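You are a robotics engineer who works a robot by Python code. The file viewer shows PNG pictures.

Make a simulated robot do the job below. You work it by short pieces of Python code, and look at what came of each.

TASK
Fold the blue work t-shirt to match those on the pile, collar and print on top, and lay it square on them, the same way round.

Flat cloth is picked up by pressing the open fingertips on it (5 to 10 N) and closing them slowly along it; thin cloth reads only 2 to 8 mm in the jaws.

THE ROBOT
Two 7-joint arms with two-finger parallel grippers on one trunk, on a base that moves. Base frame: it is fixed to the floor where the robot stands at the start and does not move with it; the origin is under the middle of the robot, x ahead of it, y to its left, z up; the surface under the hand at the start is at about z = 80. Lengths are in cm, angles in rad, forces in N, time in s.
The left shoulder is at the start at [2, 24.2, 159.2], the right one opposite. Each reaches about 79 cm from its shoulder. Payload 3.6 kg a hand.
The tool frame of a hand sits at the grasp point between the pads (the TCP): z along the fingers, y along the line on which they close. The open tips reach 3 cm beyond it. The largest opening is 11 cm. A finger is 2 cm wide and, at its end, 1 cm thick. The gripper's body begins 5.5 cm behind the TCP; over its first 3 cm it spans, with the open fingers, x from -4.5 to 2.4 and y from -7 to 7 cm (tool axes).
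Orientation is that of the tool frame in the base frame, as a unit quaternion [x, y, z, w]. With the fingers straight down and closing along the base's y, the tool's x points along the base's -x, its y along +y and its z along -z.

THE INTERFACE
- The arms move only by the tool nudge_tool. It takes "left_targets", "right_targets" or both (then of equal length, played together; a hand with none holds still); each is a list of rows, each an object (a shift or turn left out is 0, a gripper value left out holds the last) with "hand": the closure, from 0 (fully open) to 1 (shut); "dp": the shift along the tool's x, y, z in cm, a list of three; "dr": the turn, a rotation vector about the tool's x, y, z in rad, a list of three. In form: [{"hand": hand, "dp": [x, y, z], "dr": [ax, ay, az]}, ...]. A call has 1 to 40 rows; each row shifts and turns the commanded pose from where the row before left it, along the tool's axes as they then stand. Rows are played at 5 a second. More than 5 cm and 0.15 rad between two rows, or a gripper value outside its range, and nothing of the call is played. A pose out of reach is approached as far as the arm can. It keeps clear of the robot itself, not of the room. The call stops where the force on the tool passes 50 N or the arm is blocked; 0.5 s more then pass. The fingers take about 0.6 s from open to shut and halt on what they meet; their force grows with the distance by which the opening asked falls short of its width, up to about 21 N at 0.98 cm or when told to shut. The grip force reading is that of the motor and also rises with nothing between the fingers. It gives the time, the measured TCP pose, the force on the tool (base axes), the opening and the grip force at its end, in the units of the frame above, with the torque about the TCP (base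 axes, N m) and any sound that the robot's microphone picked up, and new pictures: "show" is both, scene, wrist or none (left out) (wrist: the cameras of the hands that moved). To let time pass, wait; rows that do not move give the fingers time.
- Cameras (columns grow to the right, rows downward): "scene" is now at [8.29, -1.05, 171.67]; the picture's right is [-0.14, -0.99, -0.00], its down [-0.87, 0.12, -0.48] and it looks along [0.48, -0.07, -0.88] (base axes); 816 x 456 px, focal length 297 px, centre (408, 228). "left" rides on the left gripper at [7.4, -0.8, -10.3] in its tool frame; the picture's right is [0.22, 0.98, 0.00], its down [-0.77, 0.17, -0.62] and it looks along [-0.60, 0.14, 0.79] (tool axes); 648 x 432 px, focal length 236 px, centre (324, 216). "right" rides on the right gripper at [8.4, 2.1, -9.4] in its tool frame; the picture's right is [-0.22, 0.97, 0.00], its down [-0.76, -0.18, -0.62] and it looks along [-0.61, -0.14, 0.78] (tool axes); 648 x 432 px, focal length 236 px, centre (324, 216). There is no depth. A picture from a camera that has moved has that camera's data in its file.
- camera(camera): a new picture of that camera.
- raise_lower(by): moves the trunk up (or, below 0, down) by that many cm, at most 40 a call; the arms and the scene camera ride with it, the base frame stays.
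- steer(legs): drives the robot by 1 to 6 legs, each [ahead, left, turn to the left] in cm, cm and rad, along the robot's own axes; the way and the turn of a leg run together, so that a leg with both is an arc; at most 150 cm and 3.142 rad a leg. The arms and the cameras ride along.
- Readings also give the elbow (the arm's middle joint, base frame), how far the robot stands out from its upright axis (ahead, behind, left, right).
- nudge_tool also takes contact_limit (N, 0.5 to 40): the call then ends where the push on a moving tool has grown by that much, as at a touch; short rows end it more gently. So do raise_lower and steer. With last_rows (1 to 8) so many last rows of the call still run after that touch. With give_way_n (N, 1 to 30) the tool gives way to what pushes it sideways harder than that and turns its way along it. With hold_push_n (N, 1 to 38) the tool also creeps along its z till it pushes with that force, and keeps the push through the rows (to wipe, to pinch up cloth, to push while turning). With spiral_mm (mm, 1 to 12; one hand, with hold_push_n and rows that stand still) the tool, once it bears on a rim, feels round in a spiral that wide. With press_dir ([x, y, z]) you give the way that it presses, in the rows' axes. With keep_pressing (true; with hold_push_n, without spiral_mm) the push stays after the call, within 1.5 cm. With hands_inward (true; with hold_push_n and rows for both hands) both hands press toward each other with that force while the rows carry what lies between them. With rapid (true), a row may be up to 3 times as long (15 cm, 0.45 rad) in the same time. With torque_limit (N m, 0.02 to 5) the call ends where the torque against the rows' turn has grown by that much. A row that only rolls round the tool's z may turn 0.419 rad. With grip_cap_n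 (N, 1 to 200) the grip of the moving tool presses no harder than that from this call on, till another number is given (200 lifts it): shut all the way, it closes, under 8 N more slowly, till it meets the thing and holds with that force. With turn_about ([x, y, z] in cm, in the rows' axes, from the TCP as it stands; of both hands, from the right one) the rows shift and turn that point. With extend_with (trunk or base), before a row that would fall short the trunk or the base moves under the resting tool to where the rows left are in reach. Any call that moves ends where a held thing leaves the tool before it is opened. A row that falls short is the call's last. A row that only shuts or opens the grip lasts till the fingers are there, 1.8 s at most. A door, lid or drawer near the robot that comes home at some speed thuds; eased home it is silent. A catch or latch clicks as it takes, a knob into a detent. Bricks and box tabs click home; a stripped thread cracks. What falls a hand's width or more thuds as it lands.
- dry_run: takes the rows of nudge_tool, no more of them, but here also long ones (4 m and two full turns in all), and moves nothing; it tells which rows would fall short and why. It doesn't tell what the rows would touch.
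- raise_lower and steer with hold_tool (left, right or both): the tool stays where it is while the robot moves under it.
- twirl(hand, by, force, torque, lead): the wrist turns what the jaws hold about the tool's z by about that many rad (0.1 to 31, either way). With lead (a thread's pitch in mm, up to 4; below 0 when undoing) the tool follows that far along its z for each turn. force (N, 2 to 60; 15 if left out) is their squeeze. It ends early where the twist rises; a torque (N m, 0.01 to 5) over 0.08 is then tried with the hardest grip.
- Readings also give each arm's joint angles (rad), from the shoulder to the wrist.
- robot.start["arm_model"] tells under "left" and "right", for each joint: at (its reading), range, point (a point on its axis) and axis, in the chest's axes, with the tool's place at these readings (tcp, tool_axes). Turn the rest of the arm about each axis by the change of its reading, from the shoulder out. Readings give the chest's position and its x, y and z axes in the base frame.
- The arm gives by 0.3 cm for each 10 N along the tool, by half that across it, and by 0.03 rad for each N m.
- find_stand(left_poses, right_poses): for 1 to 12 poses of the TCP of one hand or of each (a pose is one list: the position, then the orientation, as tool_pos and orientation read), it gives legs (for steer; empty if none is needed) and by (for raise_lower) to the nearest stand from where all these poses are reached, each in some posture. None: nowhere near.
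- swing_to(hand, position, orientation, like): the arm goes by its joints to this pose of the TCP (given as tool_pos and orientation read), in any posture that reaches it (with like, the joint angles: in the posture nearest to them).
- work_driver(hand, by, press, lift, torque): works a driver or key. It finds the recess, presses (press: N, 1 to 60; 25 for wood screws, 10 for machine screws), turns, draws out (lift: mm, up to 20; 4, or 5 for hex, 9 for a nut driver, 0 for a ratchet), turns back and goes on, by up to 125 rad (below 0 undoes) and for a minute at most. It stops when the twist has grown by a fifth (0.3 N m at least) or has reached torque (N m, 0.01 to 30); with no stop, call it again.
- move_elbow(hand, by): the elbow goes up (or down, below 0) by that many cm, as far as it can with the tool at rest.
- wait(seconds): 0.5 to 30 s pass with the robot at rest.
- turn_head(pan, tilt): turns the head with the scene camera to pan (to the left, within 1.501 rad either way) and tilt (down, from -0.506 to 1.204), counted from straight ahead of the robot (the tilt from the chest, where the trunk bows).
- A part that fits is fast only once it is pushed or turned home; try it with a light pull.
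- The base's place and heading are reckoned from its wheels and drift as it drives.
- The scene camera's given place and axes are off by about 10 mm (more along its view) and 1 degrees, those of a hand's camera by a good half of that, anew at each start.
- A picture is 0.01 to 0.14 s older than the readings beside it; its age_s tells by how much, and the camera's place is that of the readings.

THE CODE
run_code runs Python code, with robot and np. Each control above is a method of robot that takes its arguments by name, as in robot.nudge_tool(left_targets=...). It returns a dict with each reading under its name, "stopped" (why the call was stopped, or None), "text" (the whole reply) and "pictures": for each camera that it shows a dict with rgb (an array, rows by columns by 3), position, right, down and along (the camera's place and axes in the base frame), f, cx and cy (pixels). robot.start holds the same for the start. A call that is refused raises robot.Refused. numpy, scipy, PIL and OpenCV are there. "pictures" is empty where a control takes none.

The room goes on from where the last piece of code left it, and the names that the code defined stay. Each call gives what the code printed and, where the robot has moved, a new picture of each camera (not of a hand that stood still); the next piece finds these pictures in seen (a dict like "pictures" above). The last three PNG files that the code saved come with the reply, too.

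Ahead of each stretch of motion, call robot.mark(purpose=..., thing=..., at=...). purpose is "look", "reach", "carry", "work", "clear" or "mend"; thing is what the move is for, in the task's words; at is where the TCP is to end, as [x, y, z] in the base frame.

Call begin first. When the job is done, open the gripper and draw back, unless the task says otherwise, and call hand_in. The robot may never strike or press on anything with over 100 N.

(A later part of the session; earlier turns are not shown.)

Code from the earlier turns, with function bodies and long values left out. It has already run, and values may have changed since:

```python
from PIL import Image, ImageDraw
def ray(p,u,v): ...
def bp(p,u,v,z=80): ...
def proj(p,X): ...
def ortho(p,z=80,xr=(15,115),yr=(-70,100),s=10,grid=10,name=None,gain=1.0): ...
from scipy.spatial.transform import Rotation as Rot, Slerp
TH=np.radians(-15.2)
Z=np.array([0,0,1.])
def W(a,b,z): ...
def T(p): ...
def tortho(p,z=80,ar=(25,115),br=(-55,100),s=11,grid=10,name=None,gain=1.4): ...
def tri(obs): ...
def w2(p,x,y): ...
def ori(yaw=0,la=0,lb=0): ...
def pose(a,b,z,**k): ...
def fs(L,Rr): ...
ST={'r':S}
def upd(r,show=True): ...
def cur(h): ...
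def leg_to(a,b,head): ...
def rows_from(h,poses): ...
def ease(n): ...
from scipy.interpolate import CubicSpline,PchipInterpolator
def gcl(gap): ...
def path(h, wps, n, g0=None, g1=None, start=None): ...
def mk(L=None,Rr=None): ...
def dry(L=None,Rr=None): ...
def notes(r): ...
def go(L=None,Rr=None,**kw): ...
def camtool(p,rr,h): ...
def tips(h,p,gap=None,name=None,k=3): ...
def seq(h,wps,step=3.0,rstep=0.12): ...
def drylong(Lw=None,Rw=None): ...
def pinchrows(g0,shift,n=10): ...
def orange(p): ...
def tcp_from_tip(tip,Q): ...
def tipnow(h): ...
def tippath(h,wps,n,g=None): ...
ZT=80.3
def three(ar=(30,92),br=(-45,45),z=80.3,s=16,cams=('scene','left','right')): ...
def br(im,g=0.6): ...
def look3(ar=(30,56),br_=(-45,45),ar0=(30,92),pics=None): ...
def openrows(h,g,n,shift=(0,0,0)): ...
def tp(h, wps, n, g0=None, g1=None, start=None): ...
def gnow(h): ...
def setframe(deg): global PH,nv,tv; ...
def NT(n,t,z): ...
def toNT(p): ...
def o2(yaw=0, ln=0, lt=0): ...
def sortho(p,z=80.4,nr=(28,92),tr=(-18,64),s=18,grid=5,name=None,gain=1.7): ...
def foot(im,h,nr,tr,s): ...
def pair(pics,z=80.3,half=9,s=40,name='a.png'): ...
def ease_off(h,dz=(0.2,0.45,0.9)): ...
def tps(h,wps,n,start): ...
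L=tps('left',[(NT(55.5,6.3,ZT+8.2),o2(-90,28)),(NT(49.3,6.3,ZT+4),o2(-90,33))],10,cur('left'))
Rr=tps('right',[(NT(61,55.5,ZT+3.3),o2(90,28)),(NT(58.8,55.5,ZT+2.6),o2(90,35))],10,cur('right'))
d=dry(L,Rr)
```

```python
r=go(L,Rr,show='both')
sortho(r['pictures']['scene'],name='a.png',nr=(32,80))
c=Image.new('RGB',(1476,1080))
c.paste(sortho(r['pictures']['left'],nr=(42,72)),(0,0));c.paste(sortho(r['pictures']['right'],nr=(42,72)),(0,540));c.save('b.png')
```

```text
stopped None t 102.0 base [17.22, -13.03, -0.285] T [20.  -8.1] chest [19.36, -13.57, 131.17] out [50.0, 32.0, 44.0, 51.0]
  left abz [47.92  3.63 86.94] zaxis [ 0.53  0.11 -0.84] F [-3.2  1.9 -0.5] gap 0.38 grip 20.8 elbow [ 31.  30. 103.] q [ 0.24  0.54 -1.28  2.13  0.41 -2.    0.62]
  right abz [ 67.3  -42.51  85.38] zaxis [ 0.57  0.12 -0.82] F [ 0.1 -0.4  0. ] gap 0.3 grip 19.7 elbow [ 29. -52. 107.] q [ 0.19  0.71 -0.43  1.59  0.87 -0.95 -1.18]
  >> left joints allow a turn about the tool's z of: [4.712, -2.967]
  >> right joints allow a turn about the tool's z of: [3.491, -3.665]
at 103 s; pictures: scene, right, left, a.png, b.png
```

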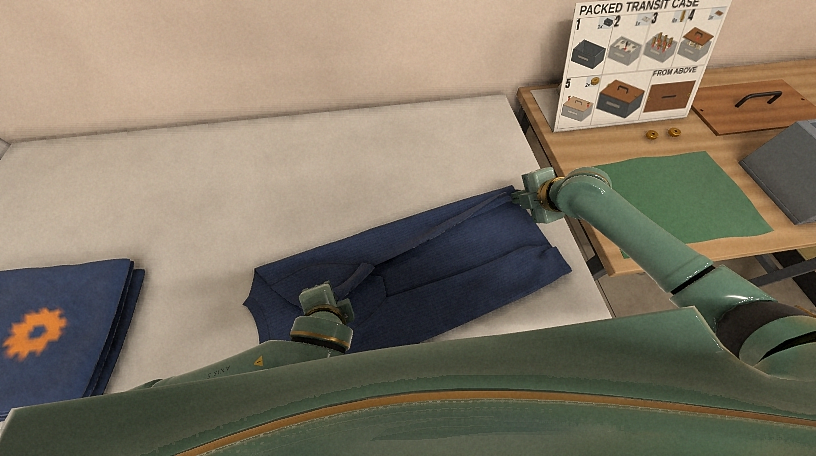

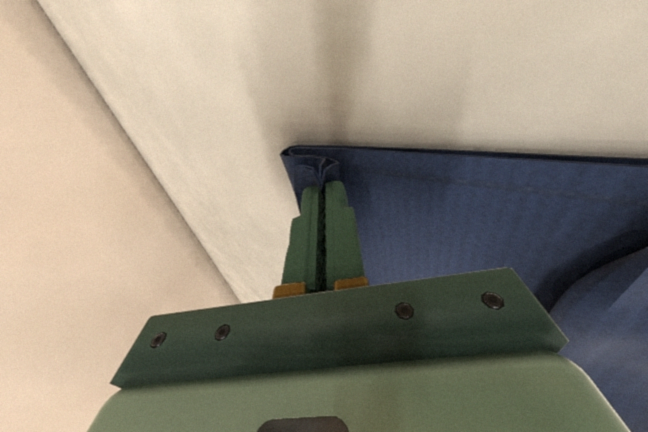

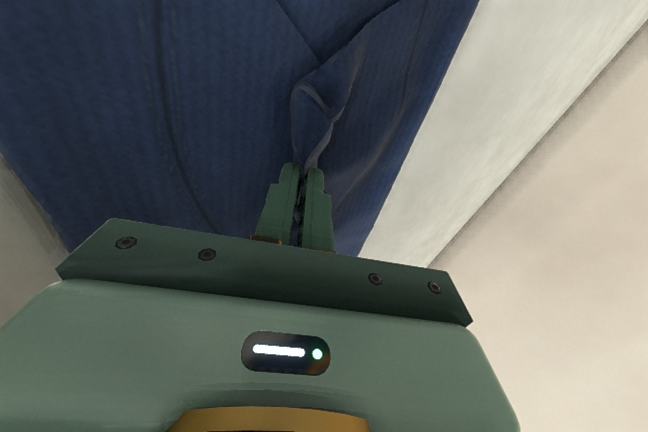

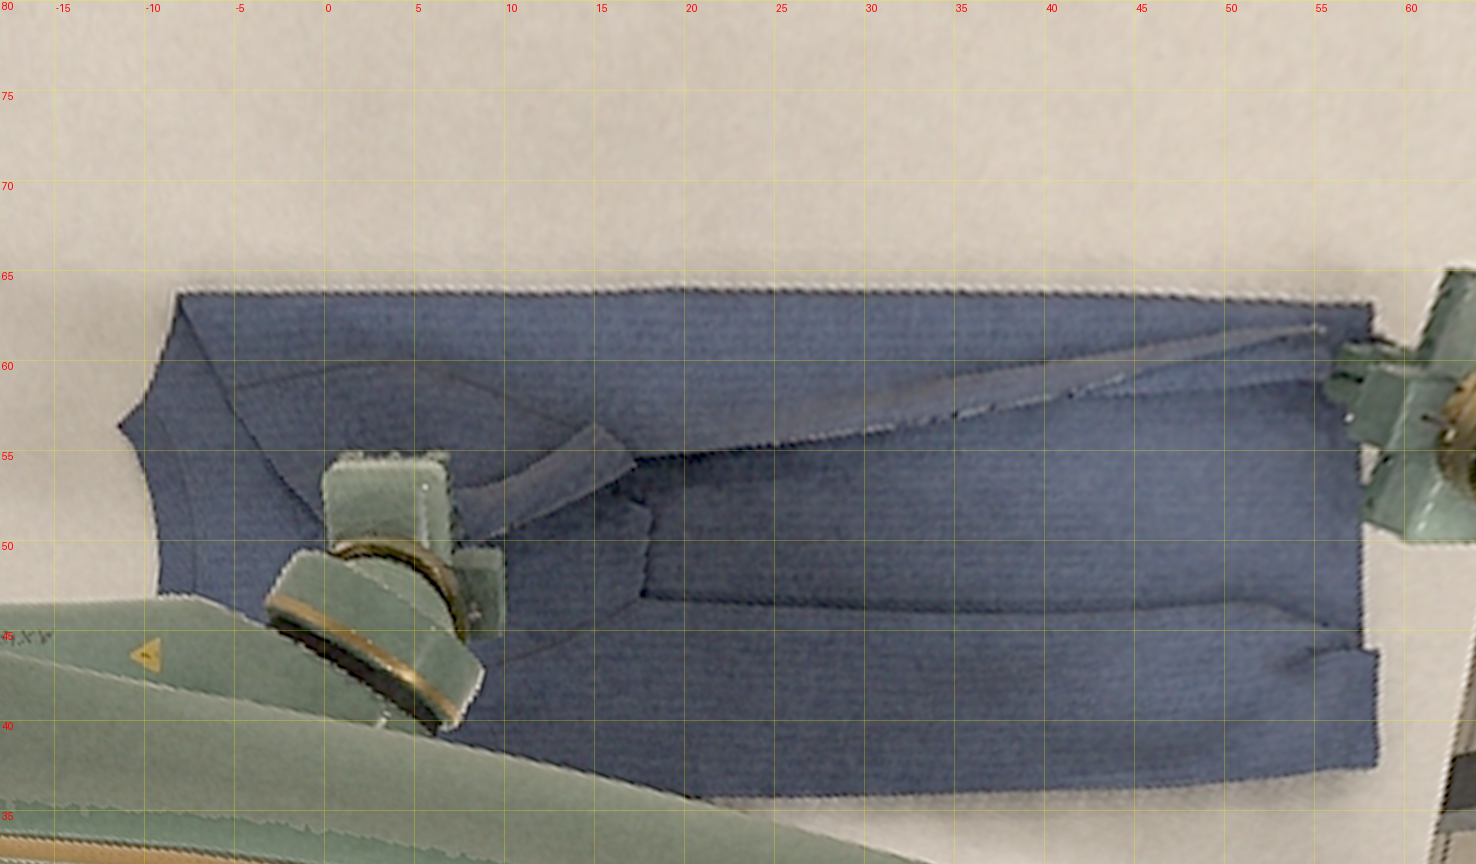

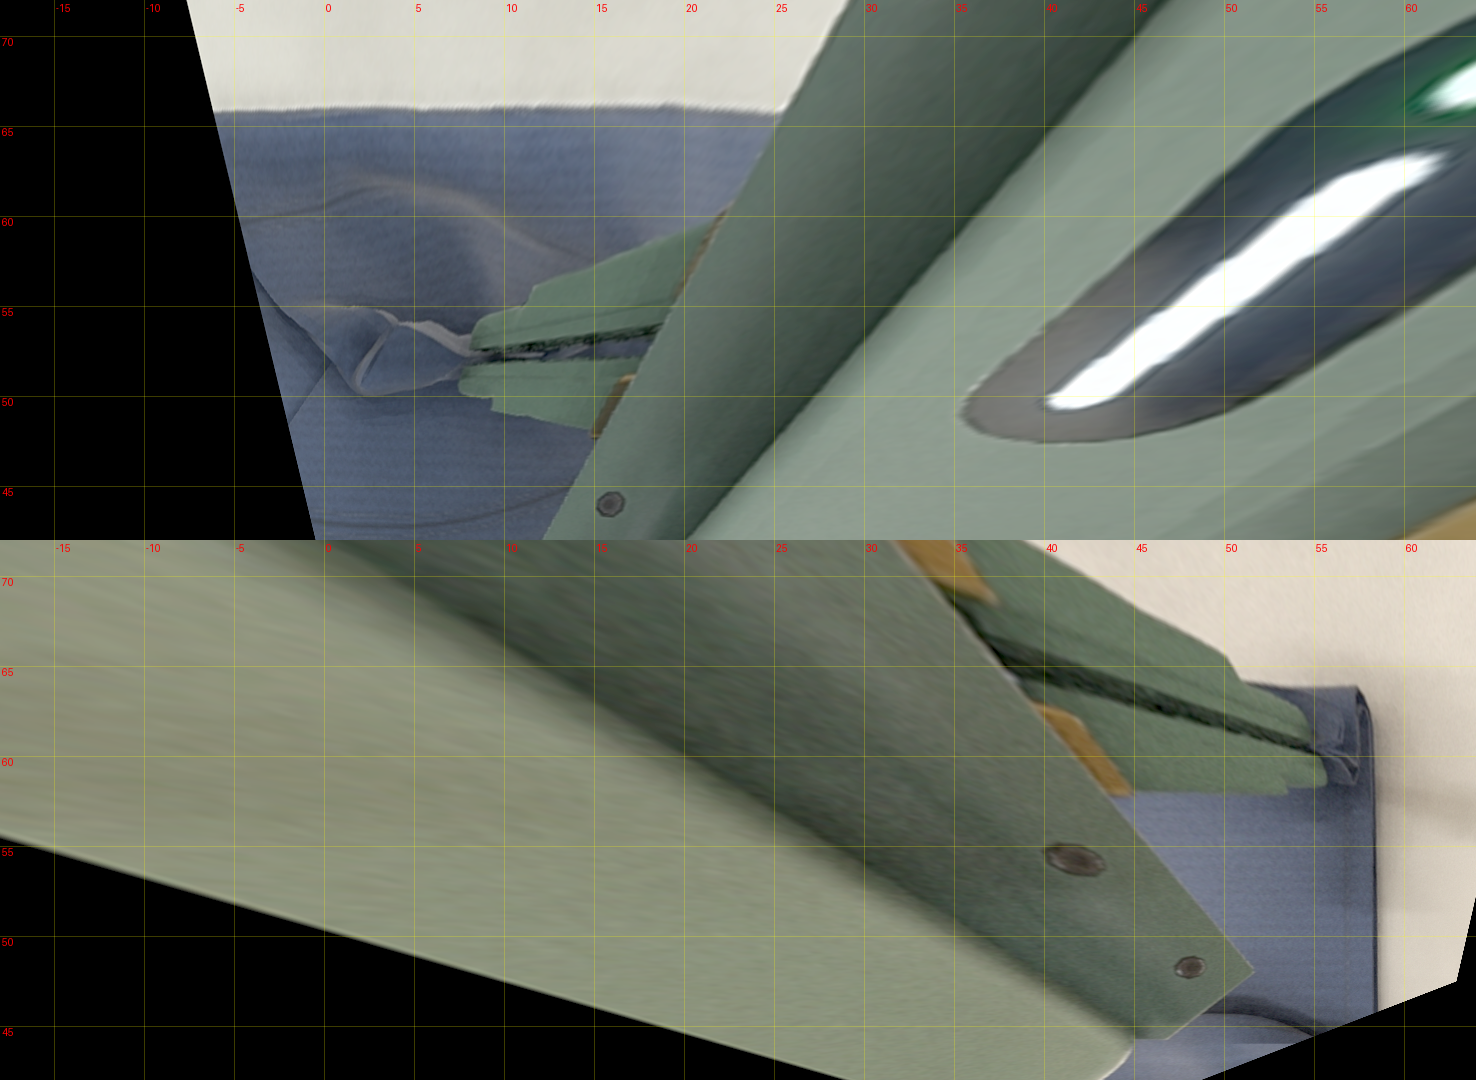

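```python
L=tp('left',[(NT(47.3,6.2,ZT+2.6),o2(-90,35))],4)
Rr=tp('right',[(NT(58.2,55.6,ZT+2.0),o2(90,40))],4)
L+=[(L[-1][0]+Z*dz,L[-1][1],gcl(g)) for g,dz in((1.2,0.1),(2.2,0.3),(3.2,0.6))]
Rr+=[(Rr[-1][0]+Z*dz,Rr[-1][1],gcl(g)) for g,dz in((1.2,0.05),(2.2,0.15),(3.2,0.3))]
L2=tp('left',[(NT(45,6.2,ZT+5),o2(-90,25)),(NT(48,2,ZT+11),o2(-90,5))],8,start=L[-1][:2])
R2=tp('right',[(NT(55.5,55.6,ZT+3.5),o2(90,30)),(NT(52,56.5,ZT+9),o2(90,10))],8,start=Rr[-1][:2])
d=dry(L+L2,Rr+R2)
if 'every row' in d['text']:
    r=go(L,Rr)
    robot.mark(purpose='clear',thing='blue work t-shirt (far side)',at=list(L2[-1][0]))
    r=go(L2,R2,show='both')
    sortho(r['pictures']['scene'],name='a.png',nr=(32,80))
```

```text
left hand would fall short: row 9 (row 9: the arm would meet the robot's body; short by 0.6 cm and 0.035 rad; another posture of the arm reaches the last pose; with extend_with the robot looks for a place from which the rows are in reach)
at 103 s; pictures: scene
```

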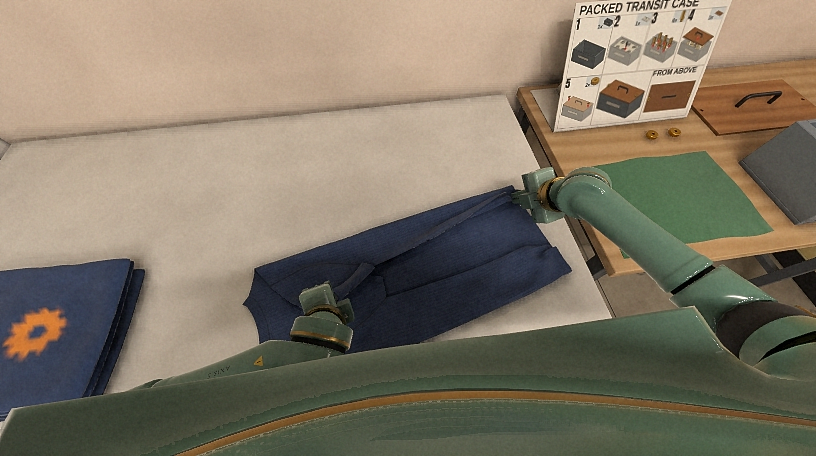

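```python
L=tp('left',[(NT(47.3,6.2,ZT+2.6),o2(-90,33))],4)
L+=[(L[-1][0]+Z*dz,L[-1][1],gcl(g)) for g,dz in((1.2,0.1),(2.2,0.3),(3.2,0.6))]
L2=tp('left',[(NT(45.2,6.0,ZT+4.8),o2(-90,16)),(NT(48,2,ZT+11),o2(-90,0))],8,start=L[-1][:2])
d=dry(L+L2,Rr+R2)
if 'every row' in d['text']:
    r=go(L,Rr)
    robot.mark(purpose='clear',thing='blue work t-shirt (far side)',at=list(L2[-1][0]))
    r=go(L2,R2,show='both')
    sortho(r['pictures']['scene'],name='a.png',nr=(32,80))
```

```text
every row is in reach
stopped None t 105.0 base [17.22, -13.03, -0.285] T [20.  -8.1] chest [19.36, -13.57, 131.19] out [51.0, 32.0, 44.0, 52.0]
  left abz [45.99  3.44 85.98] zaxis [ 0.54  0.11 -0.84] F [-2.9  2.3 -0.4] gap 3.24 grip 0.0 elbow [ 30.  30. 103.] q [ 0.21  0.54 -1.34  2.12  0.35 -1.99  0.65]
  right abz [ 66.49 -42.82  84.92] zaxis [ 0.63  0.13 -0.77] F [ 0.2 -0.4  0.2] gap 3.24 grip 0.1 elbow [ 27. -52. 107.] q [ 0.12  0.72 -0.4   1.6   0.81 -0.8  -1.21]
  >> left joints allow a turn about the tool's z of: [4.712, -2.967]
  >> right joints allow a turn about the tool's z of: [3.142, -3.84]
stopped None t 107.1 base [17.22, -13.03, -0.285] T [20.  -8.1] chest [19.39, -13.57, 131.18] out [48.0, 32.0, 48.0, 55.0]
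  left abz [47.35  7.96 94.43] zaxis [-0. -0. -1.] F [-2.5  1.5  0.6] gap 3.24 grip 0.1 elbow [ 33.  32. 106.] q [ 0.3   0.61 -0.82  2.3   1.62 -2.5   0.73]
  right abz [ 62.09 -44.56  92.21] zaxis [ 0.17  0.03 -0.98] F [ 0.3 -0.2  0.3] gap 3.24 grip 0.0 elbow [ 32. -56. 112.] q [ 0.35  0.89 -0.49  1.78  1.39 -1.71 -0.8 ]
  >> left joints allow a turn about the tool's z of: [3.665, -2.269]
  >> right joints allow a turn about the tool's z of: [4.538, -2.094]
at 107 s; pictures: scene, right, left, a.png
```

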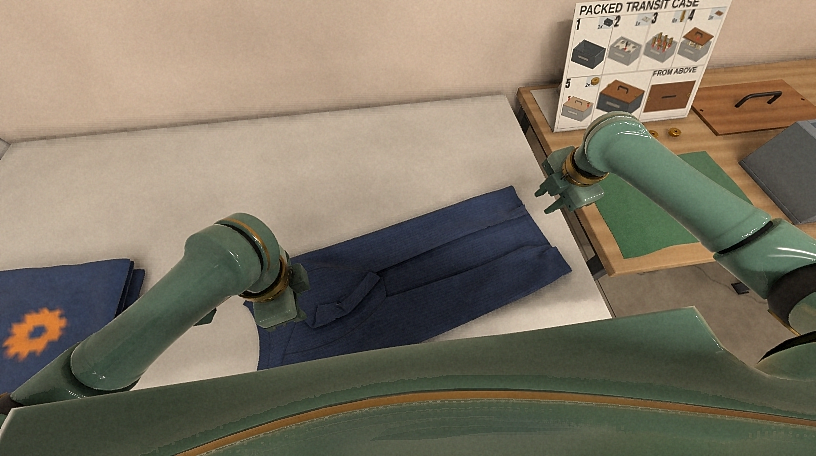

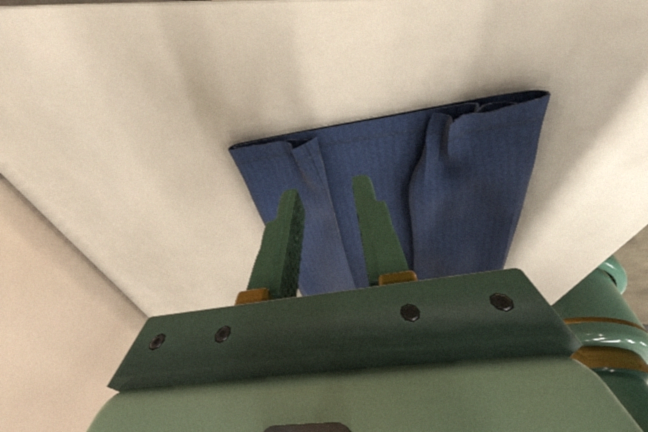

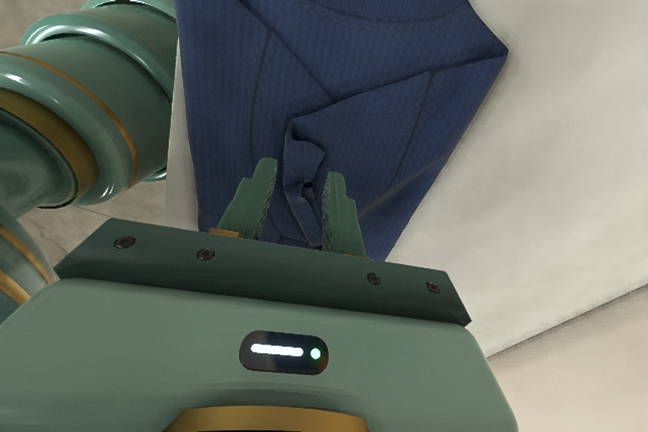

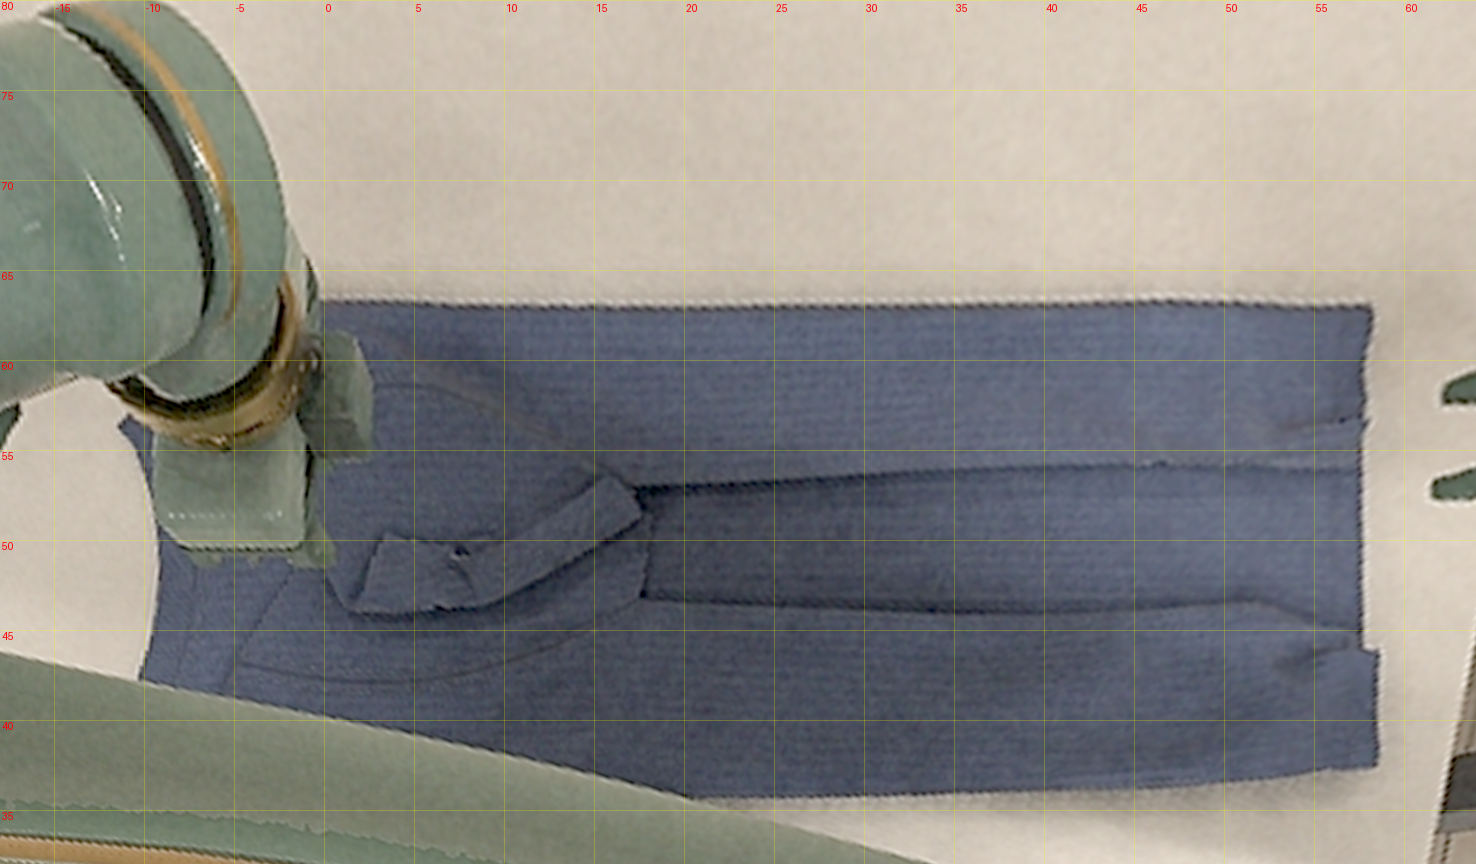

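```python
P10=dict(seen)
c=Image.new('RGB',(1640,900))
c.paste(sortho(seen['left'],z=82,nr=(34,64),tr=(-13,14),s=30,grid=2),(0,0));c.paste(sortho(seen['scene'],z=82,nr=(34,64),tr=(-7,20),s=30,grid=2),(820,0));c.save('a.png')
sortho(seen['right'],z=80.4,nr=(32,68),tr=(36,62),s=28,grid=2,name='b.png')
for k in seen: print(k,toNT(T(seen[k]['position'])))
```

```text
scene [ 28.49  15.41 143.6 ]
right [ 47.59  65.   101.18]
left [ 47.71  -5.79 104.97]
at 107 s; pictures: a.png, b.png
```

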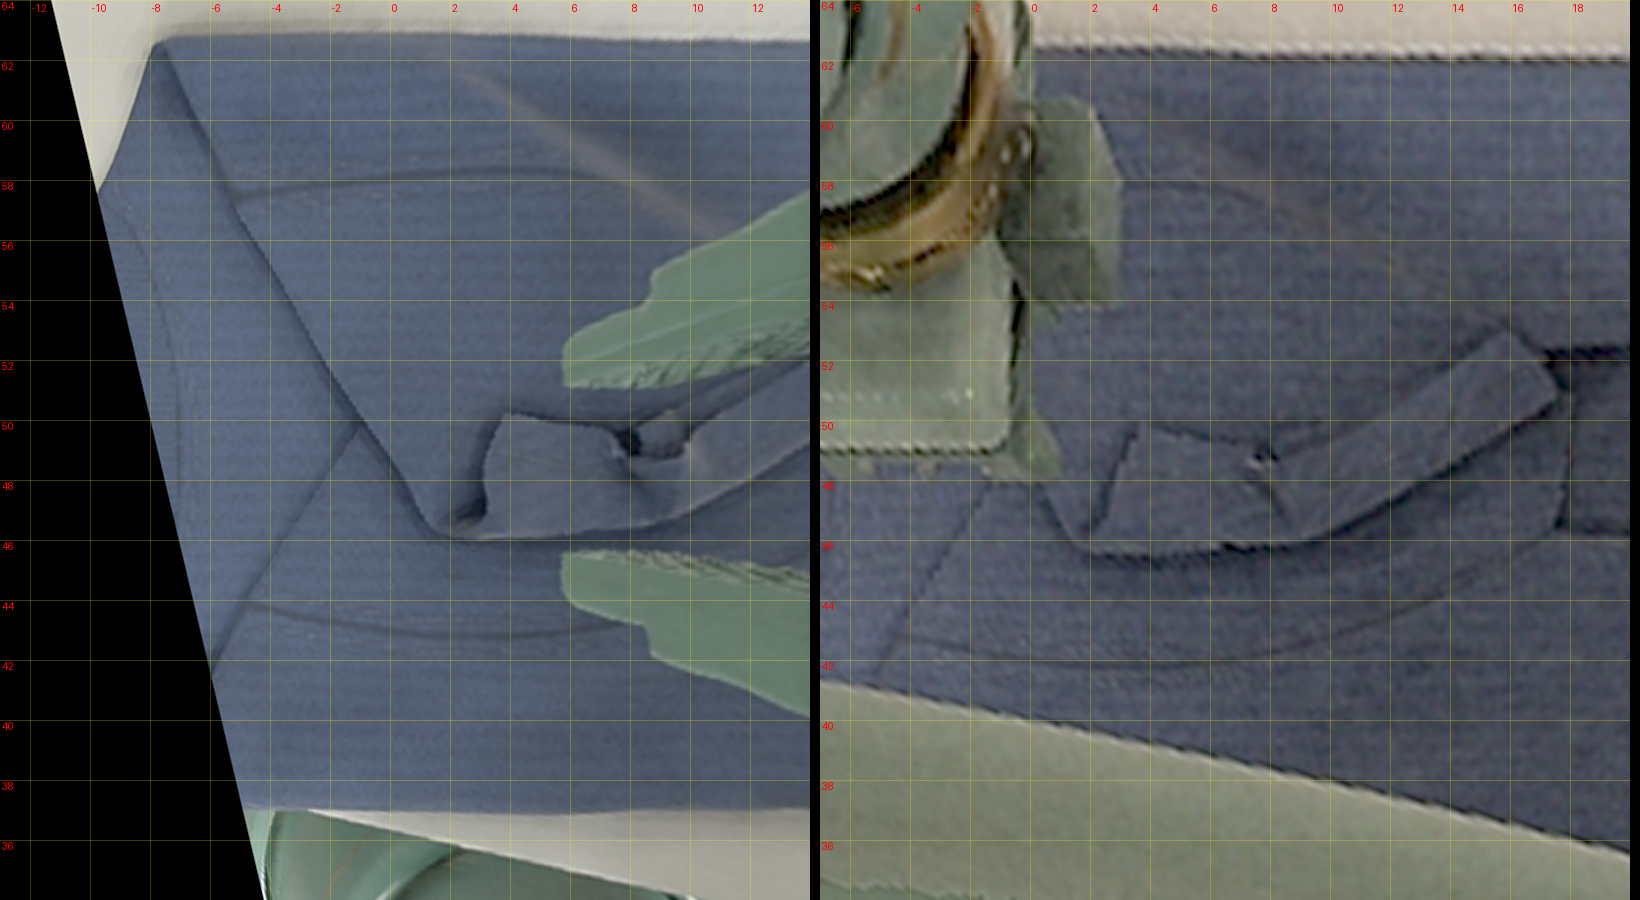

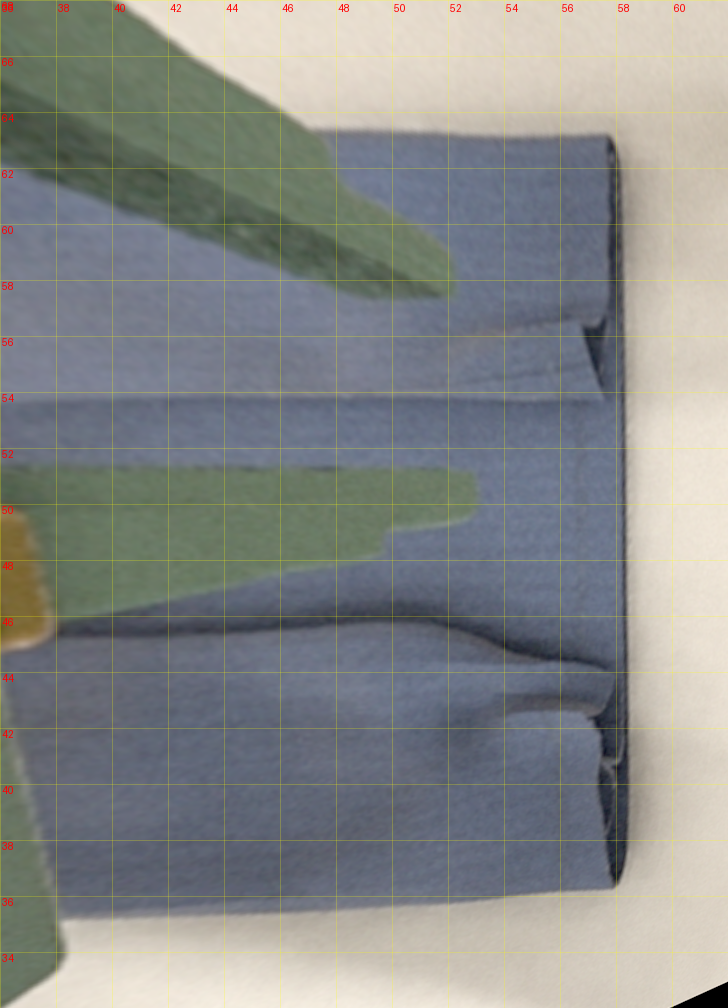

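```python
Q=o2(-165)
L1=tp('left',[(NT(53.5,8.5,86),o2(-150)),(NT(53.9,9.4,81.9),Q)],13,gnow('left'),gcl(9.5))
L2=tp('left',[(NT(52.5,9.4,81.75),Q),(NT(48,9.4,81.7),Q)],6,start=L1[-1][:2])
L3=tp('left',[(NT(42.5,9.4,81.7),Q),(NT(42,9.4,88),Q)],8,start=L2[-1][:2])
d=dry(L1+L2+L3)
if 'every row' in d['text']:
    robot.mark(purpose='mend',thing='blue work t-shirt: smooth the far sleeve',at=list(L3[-1][0]))
    r=go(L1+L2,None,show='both')
    sortho(r['pictures']['scene'],name='a.png',nr=(32,80))
```

```text
every row is in reach
stopped None t 111.1 base [17.23, -13.03, -0.285] T [20.  -8.1] chest [19.38, -13.58, 131.14] out [48.0, 32.0, 40.0, 55.0]
  left abz [48.9   0.8  84.61] zaxis [ 0.    0.01 -1.  ] F [-3.5  2.6  1. ] gap 9.5 grip 0.1 elbow [ 34.  25. 102.] q [ 0.31  0.38 -0.99  1.9   1.14 -2.11 -0.89]
  right abz [ 62.12 -44.57  92.26] zaxis [ 0.17  0.03 -0.98] F [ 0.3 -0.2  0.3] gap 3.24 grip 0.1 elbow [ 32. -56. 112.] q [ 0.35  0.89 -0.49  1.78  1.39 -1.71 -0.8 ]
  >> left joints allow a turn about the tool's z of: [2.269, -2.269]
at 111 s; pictures: scene, left, a.png
```

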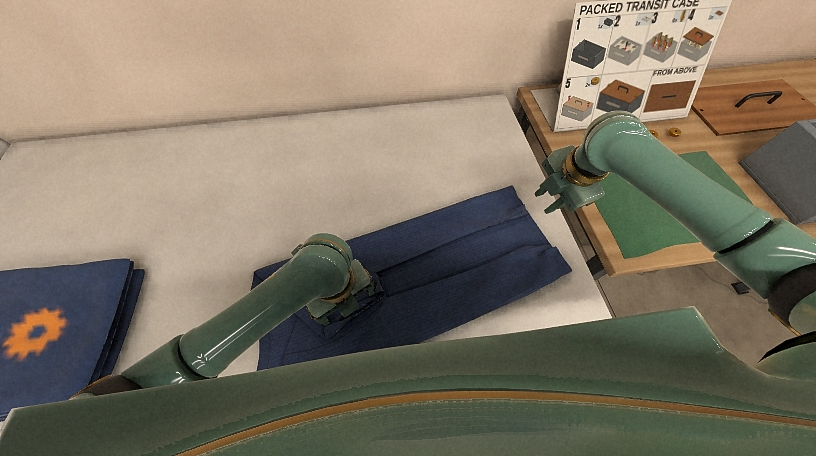

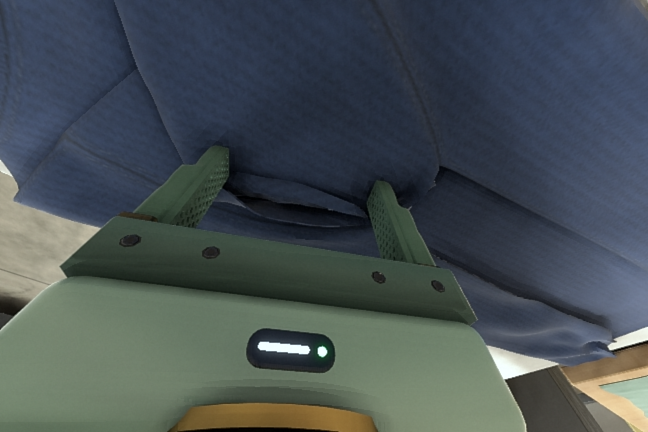

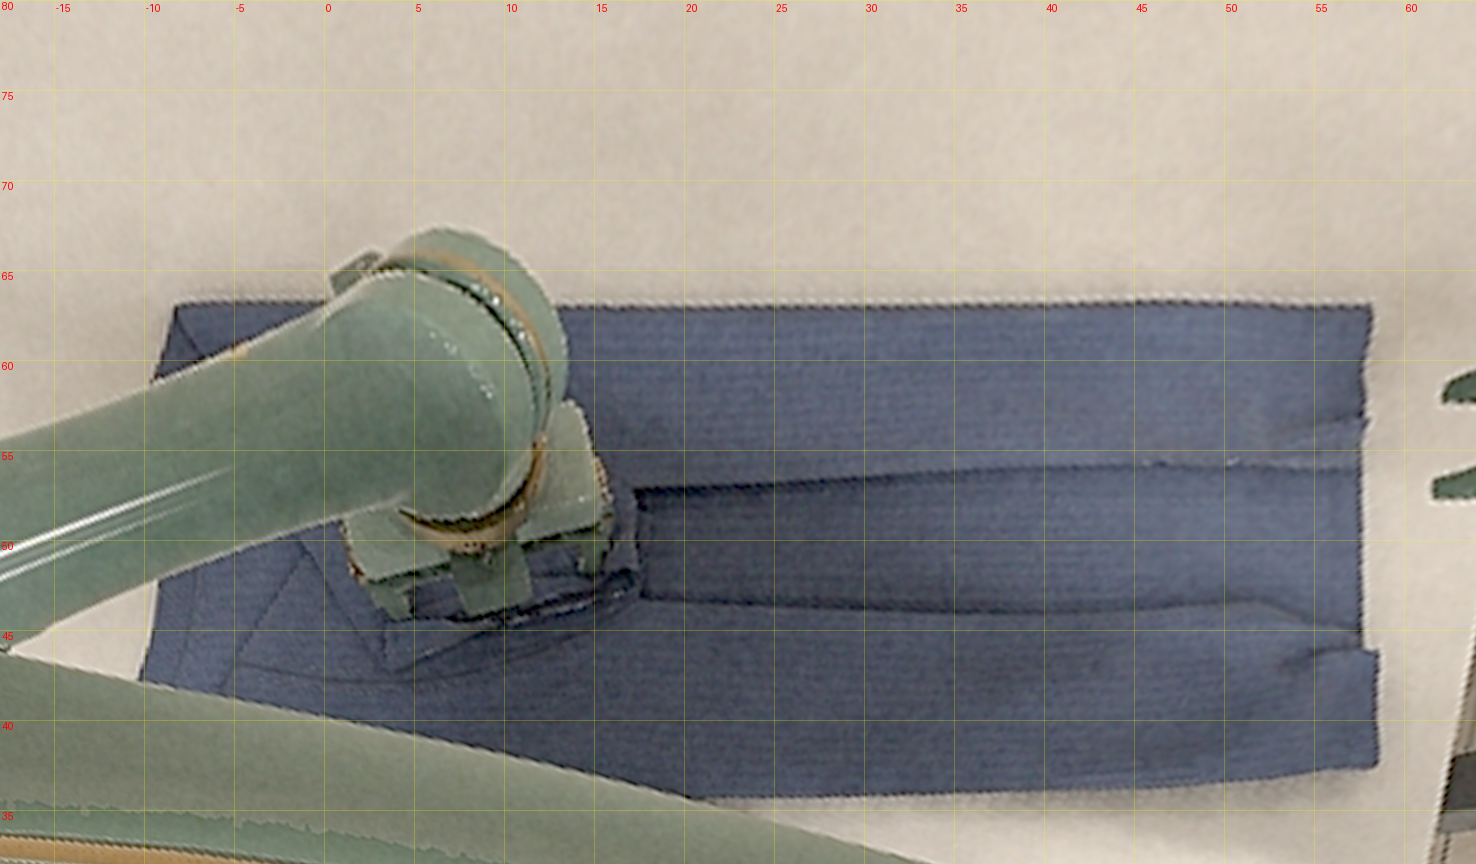

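```python
def basepose():
    x,y,h=ST['r']['robot x, y, heading']; return np.array([x,y,0.]),Rot.from_rotvec(Z*h)
def ride(p,Q,a,b,head):
    # where to hold the tool now so that it rides to (p,Q) when the robot goes to the stand (a,b,head)
    o0,R0_=basepose(); o1=W(a,b,0);R1=Rot.from_rotvec(Z*(TH+np.radians(head)))
    D=R0_*R1.inv(); return o0+D.apply(p-o1),D*Q
STAND=(20,-18,-45)
pl,Ql=ride(tcp_from_tip(NT(59,51,88),o2(180)),o2(180),*STAND)
print(T(pl))
L3=tp('left',[(NT(43.5,9.4,81.75),Q)],4)
L4=path('left',[(NT(43,9.4,89),Q),(T(pl),Ql)],14,gnow('left'),gcl(4.6),start=L3[-1][:2])
Rr=tp('right',[(NT(40.3,54.6,87),o2(0))],18,gnow('right'),gcl(4.6))
d=dry(L3+L4,Rr)
```

```text
[68.48759783 11.21771361 91.        ]
every row is in reach
at 111 s; pictures: scene
```

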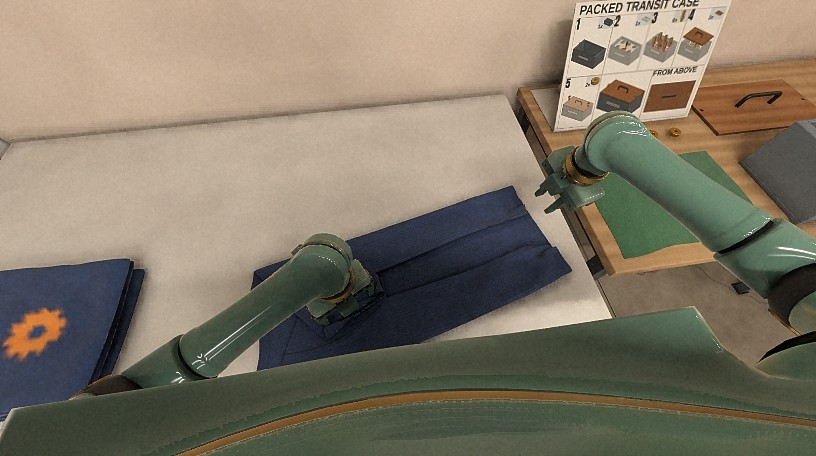

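```python
STAND=(18,-18,-45)
pl,Ql=ride(tcp_from_tip(NT(59.5,51,88),o2(180)),o2(180),*STAND)
L4=path('left',[(NT(43,9.4,89),Q),(T(pl),Ql)],14,gnow('left'),gcl(4.6),start=L3[-1][:2])
d=dry(L3+L4,Rr)
if 'every row' in d['text']:
    r=go(L3,None)
    robot.mark(purpose='reach',thing='blue work t-shirt (hem corners)',at=list(W(*NT(59,54.6,84))))
    r=go(L4,tp('right',[(NT(40.3,54.6,87),o2(0))],14,gnow('right'),gcl(4.6)),show='scene'); P11=r['pictures']
    sortho(P11['scene'],name='a.png',nr=(32,80))
    r=upd(robot.steer(legs=[leg_to(*STAND)],hold_tool='right'));notes(r)
    for h in('left','right'): print(h,toNT(tipnow(h)))
```

```text
every row is in reach
stopped None t 112.5 base [17.22, -13.03, -0.285] T [20.  -8.1] chest [19.38, -13.58, 131.14] out [48.0, 32.0, 41.0, 55.0]
  left abz [44.5  -0.21 84.81] zaxis [-0. -0. -1.] F [-3.8  2.7  0.9] gap 9.5 grip 0.0 elbow [ 31.  26. 102.] q [ 0.23  0.39 -1.05  2.    1.09 -2.14 -0.79]
  right abz [ 62.12 -44.56  92.26] zaxis [ 0.17  0.03 -0.98] F [ 0.4 -0.5  0. ] gap 3.24 grip 0.1 elbow [ 32. -56. 112.] q [ 0.35  0.89 -0.49  1.78  1.39 -1.71 -0.8 ]
  >> left joints allow a turn about the tool's z of: [2.443, -2.094]
stopped None t 116.3 base [17.22, -13.03, -0.285] T [20.  -8.1] chest [19.4, -13.58, 131.13] out [56.0, 32.0, 41.0, 58.0]
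  left abz [70.26 13.02 90.86] zaxis [-0. -0. -1.] F [-3.5  2.2  1. ] gap 4.62 grip 0.0 elbow [ 44.  25. 108.] q [ 0.66  0.35 -0.58  1.36  1.33 -2.14 -0.95]
  right abz [ 50.71 -45.08  89.95] zaxis [-0. -0. -1.] F [ 0.1 -0.4 -0.3] gap 4.56 grip 0.0 elbow [ 25. -58. 114.] q [ 0.02  1.02 -0.39  2.01  1.44 -1.78  0.9 ]
  >> left joints allow a turn about the tool's z of: [2.094, -4.538]
  >> right joints allow a turn about the tool's z of: [2.094, -3.84]
stopped None t 123.1 base [12.5, -22.45, -1.065] T [ 17.9 -18.4] chest [13.43, -24.31, 131.18] out [56.0, 32.0, 41.0, 30.0]
  left abz [ 68.11 -38.79  90.84] zaxis [-0. -0. -1.] F [-0.7  3.8  0.8] gap 4.62 grip 0.1 elbow [ 58. -12. 108.] q [ 0.66  0.35 -0.58  1.36  1.33 -2.14 -0.95]
  right abz [ 50.   -46.08  89.95] zaxis [-0.01  0.   -1.  ] F [-0.2 -0.1 -0.1] gap 4.56 grip 0.2 elbow [ 21. -50. 108.] q [ 0.75 -0.08 -1.02  1.23  1.25 -2.08  0.7 ]
left [58.59 52.06 87.84]
right [39.36 55.43 86.95]
at 123 s; pictures: scene, right, left, a.png
```

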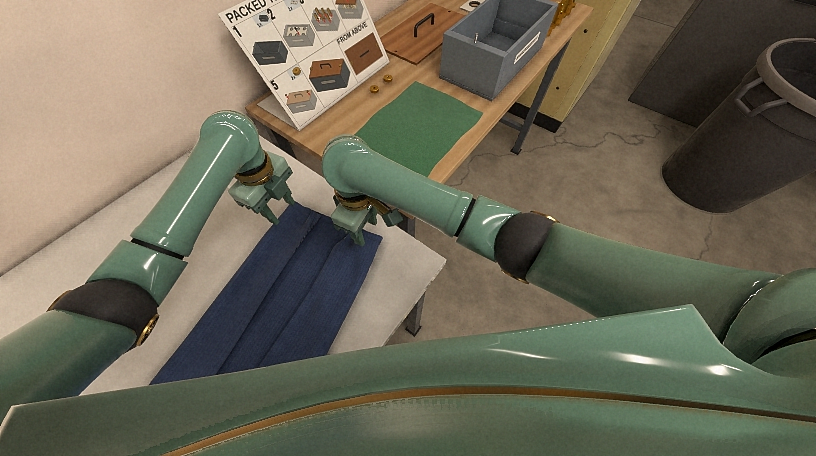

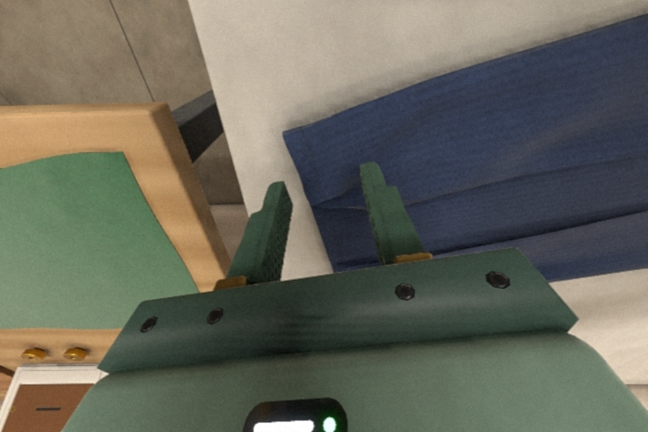

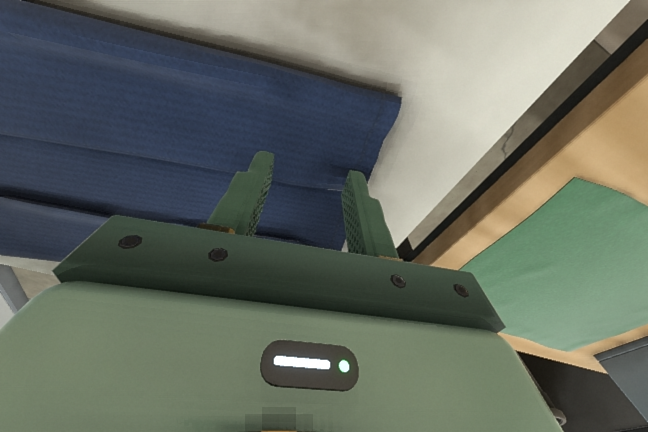

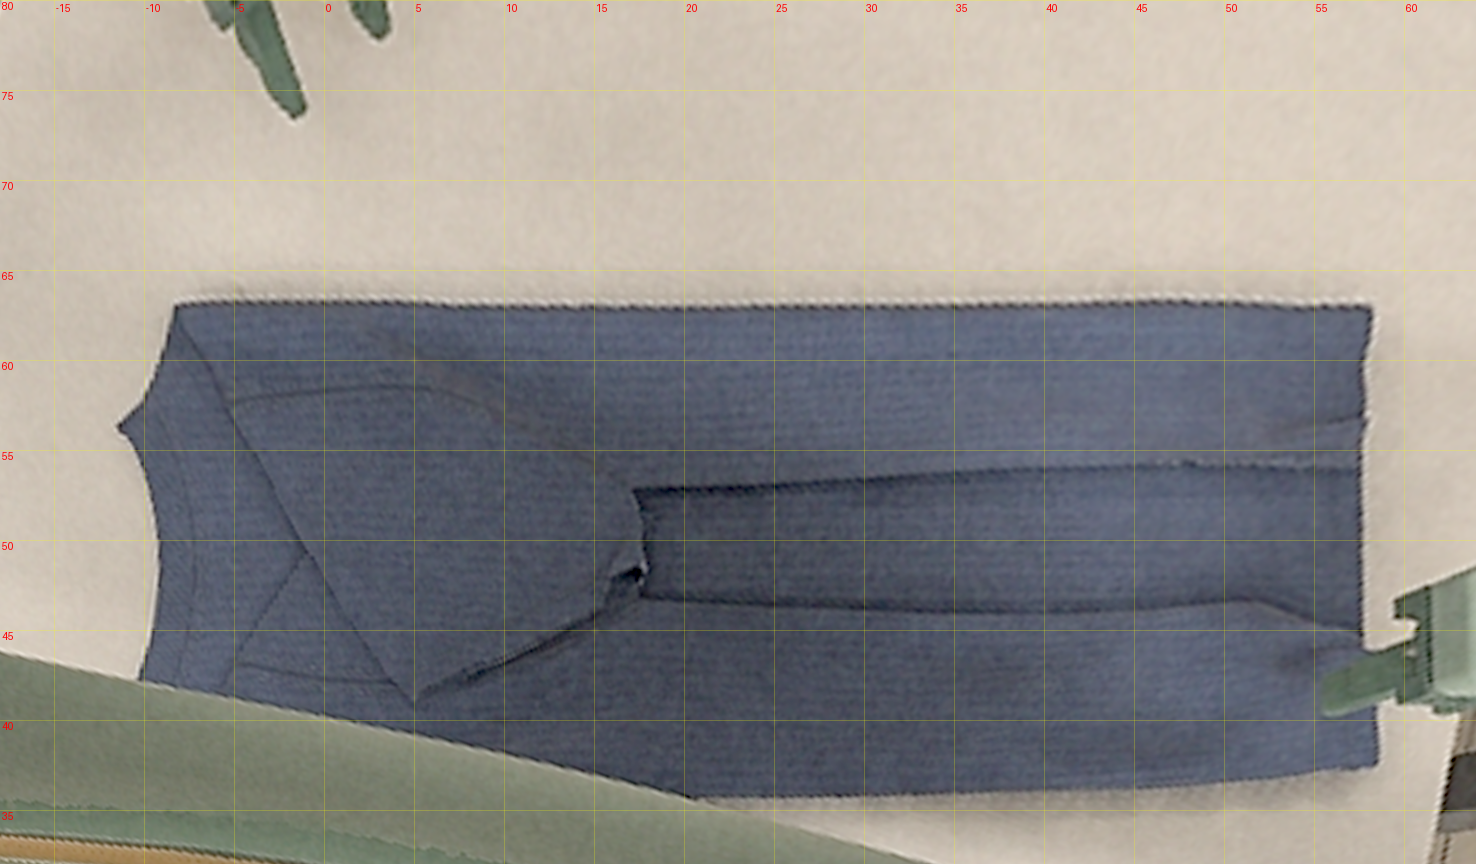

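```python
P12=dict(seen)
print(ST['r']['clock'],ST['r']['robot x, y, heading'])
pair(seen,z=80.6,half=10,s=36)
sortho(seen['scene'],name='b.png',nr=(28,76),tr=(0,66))
for h in('left','right'): print(h,toNT(tipnow(h)))
```

```text
123.1 [12.5, -22.45, -1.065]
left [58.59 52.06 87.84]
right [39.36 55.43 86.95]
at 123 s; pictures: a.png, b.png
```

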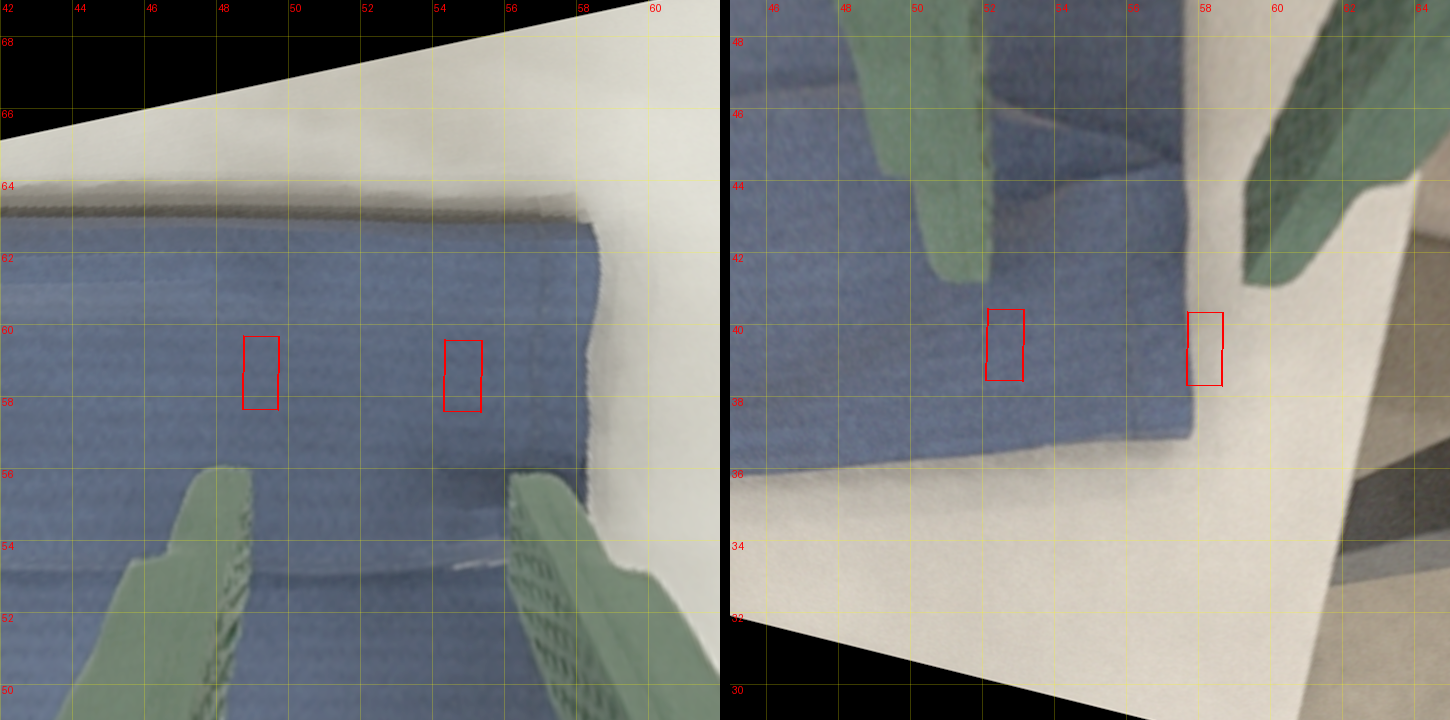

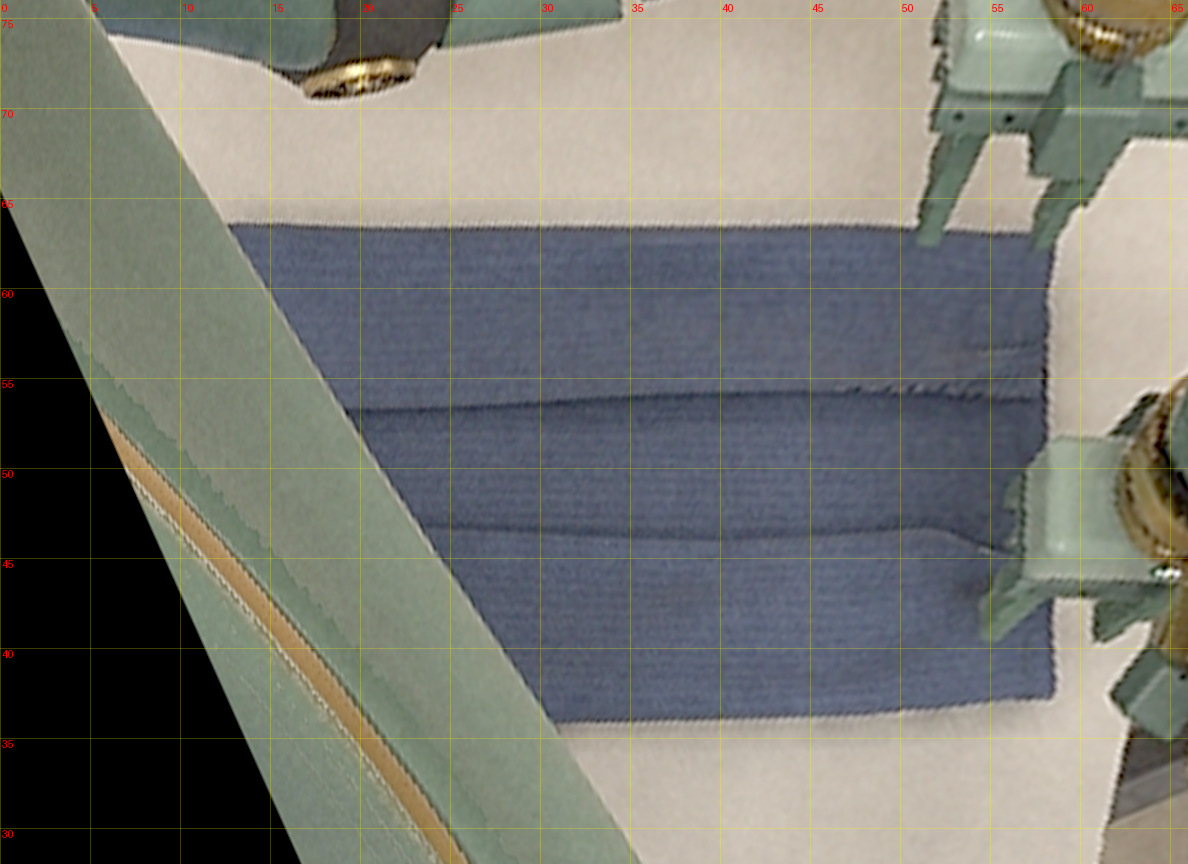

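```python
G=gcl(4.6)
L=tp('left',[(NT(58.6,54.0,84),o2(180)),(NT(58.6,54.3,81.5),o2(180))],7)
Rr=tp('right',[(NT(40.6,54.4,84),o2(0)),(NT(40.8,54.3,81.5),o2(0))],7)
d=dry(L,Rr)
if 'every row' in d['text']:
    r=go(L,Rr)
    robot.mark(purpose='work',thing='blue work t-shirt: pinch the hem',at=list(W(*NT(58.6,52.3,83.6))))
    st=[{'dp':[0,0,0]}]*7
    r=upd(robot.nudge_tool(left_targets=st+pinchrows(G,-1.9,9),right_targets=st+pinchrows(G,1.9,9),hold_push_n=6));notes(r)
    for h in('left','right'): print(h,toNT(tipnow(h)))
```

```text
every row is in reach
stopped None t 125.1 base [12.5, -22.45, -1.065] T [ 17.9 -18.4] chest [13.4, -24.29, 131.19] out [58.0, 32.0, 38.0, 30.0]
  left abz [ 68.64 -40.95  84.52] zaxis [ 0. -0. -1.] F [-0.8  3.9  1. ] gap 4.62 grip 0.0 elbow [ 57. -15. 108.] q [ 0.71  0.25 -0.65  1.04  1.12 -1.81 -1.17]
  right abz [ 51.18 -44.71  84.57] zaxis [-0. -0. -1.] F [-0.1 -0.5  0.1] gap 4.56 grip 0.1 elbow [ 23. -48. 109.] q [ 0.75 -0.16 -1.08  0.99  1.09 -1.8   0.52]
  >> left joints allow a turn about the tool's z of: [1.92, -4.712]
  >> right joints allow a turn about the tool's z of: [1.571, -3.491]
stopped None t 129.2 base [12.5, -22.45, -1.065] T [ 17.9 -18.4] chest [13.33, -24.23, 131.21] out [56.0, 32.0, 39.0, 30.0]
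  left abz [ 68.16 -39.18  83.73] zaxis [-0.   -0.01 -1.  ] F [-0.5  2.3  6.8] gap 0.84 grip 14.2 elbow [ 56. -13. 107.] q [ 0.65  0.3  -0.64  1.12  1.12 -1.8  -1.16]
  right abz [ 50.78 -42.84  83.75] zaxis [ 0.01 -0.   -1.  ] F [ 1.  -1.4  5.5] gap 0.78 grip 4.3 elbow [ 22. -47. 108.] q [ 0.71 -0.17 -1.1   1.    1.06 -1.78  0.54]
  >> left joints allow a turn about the tool's z of: [1.92, -4.712]
  >> right joints allow a turn about the tool's z of: [1.222, -3.665]
left [58.56 52.46 80.73]
right [40.83 52.45 80.75]
at 129 s; pictures: scene, right, left
```

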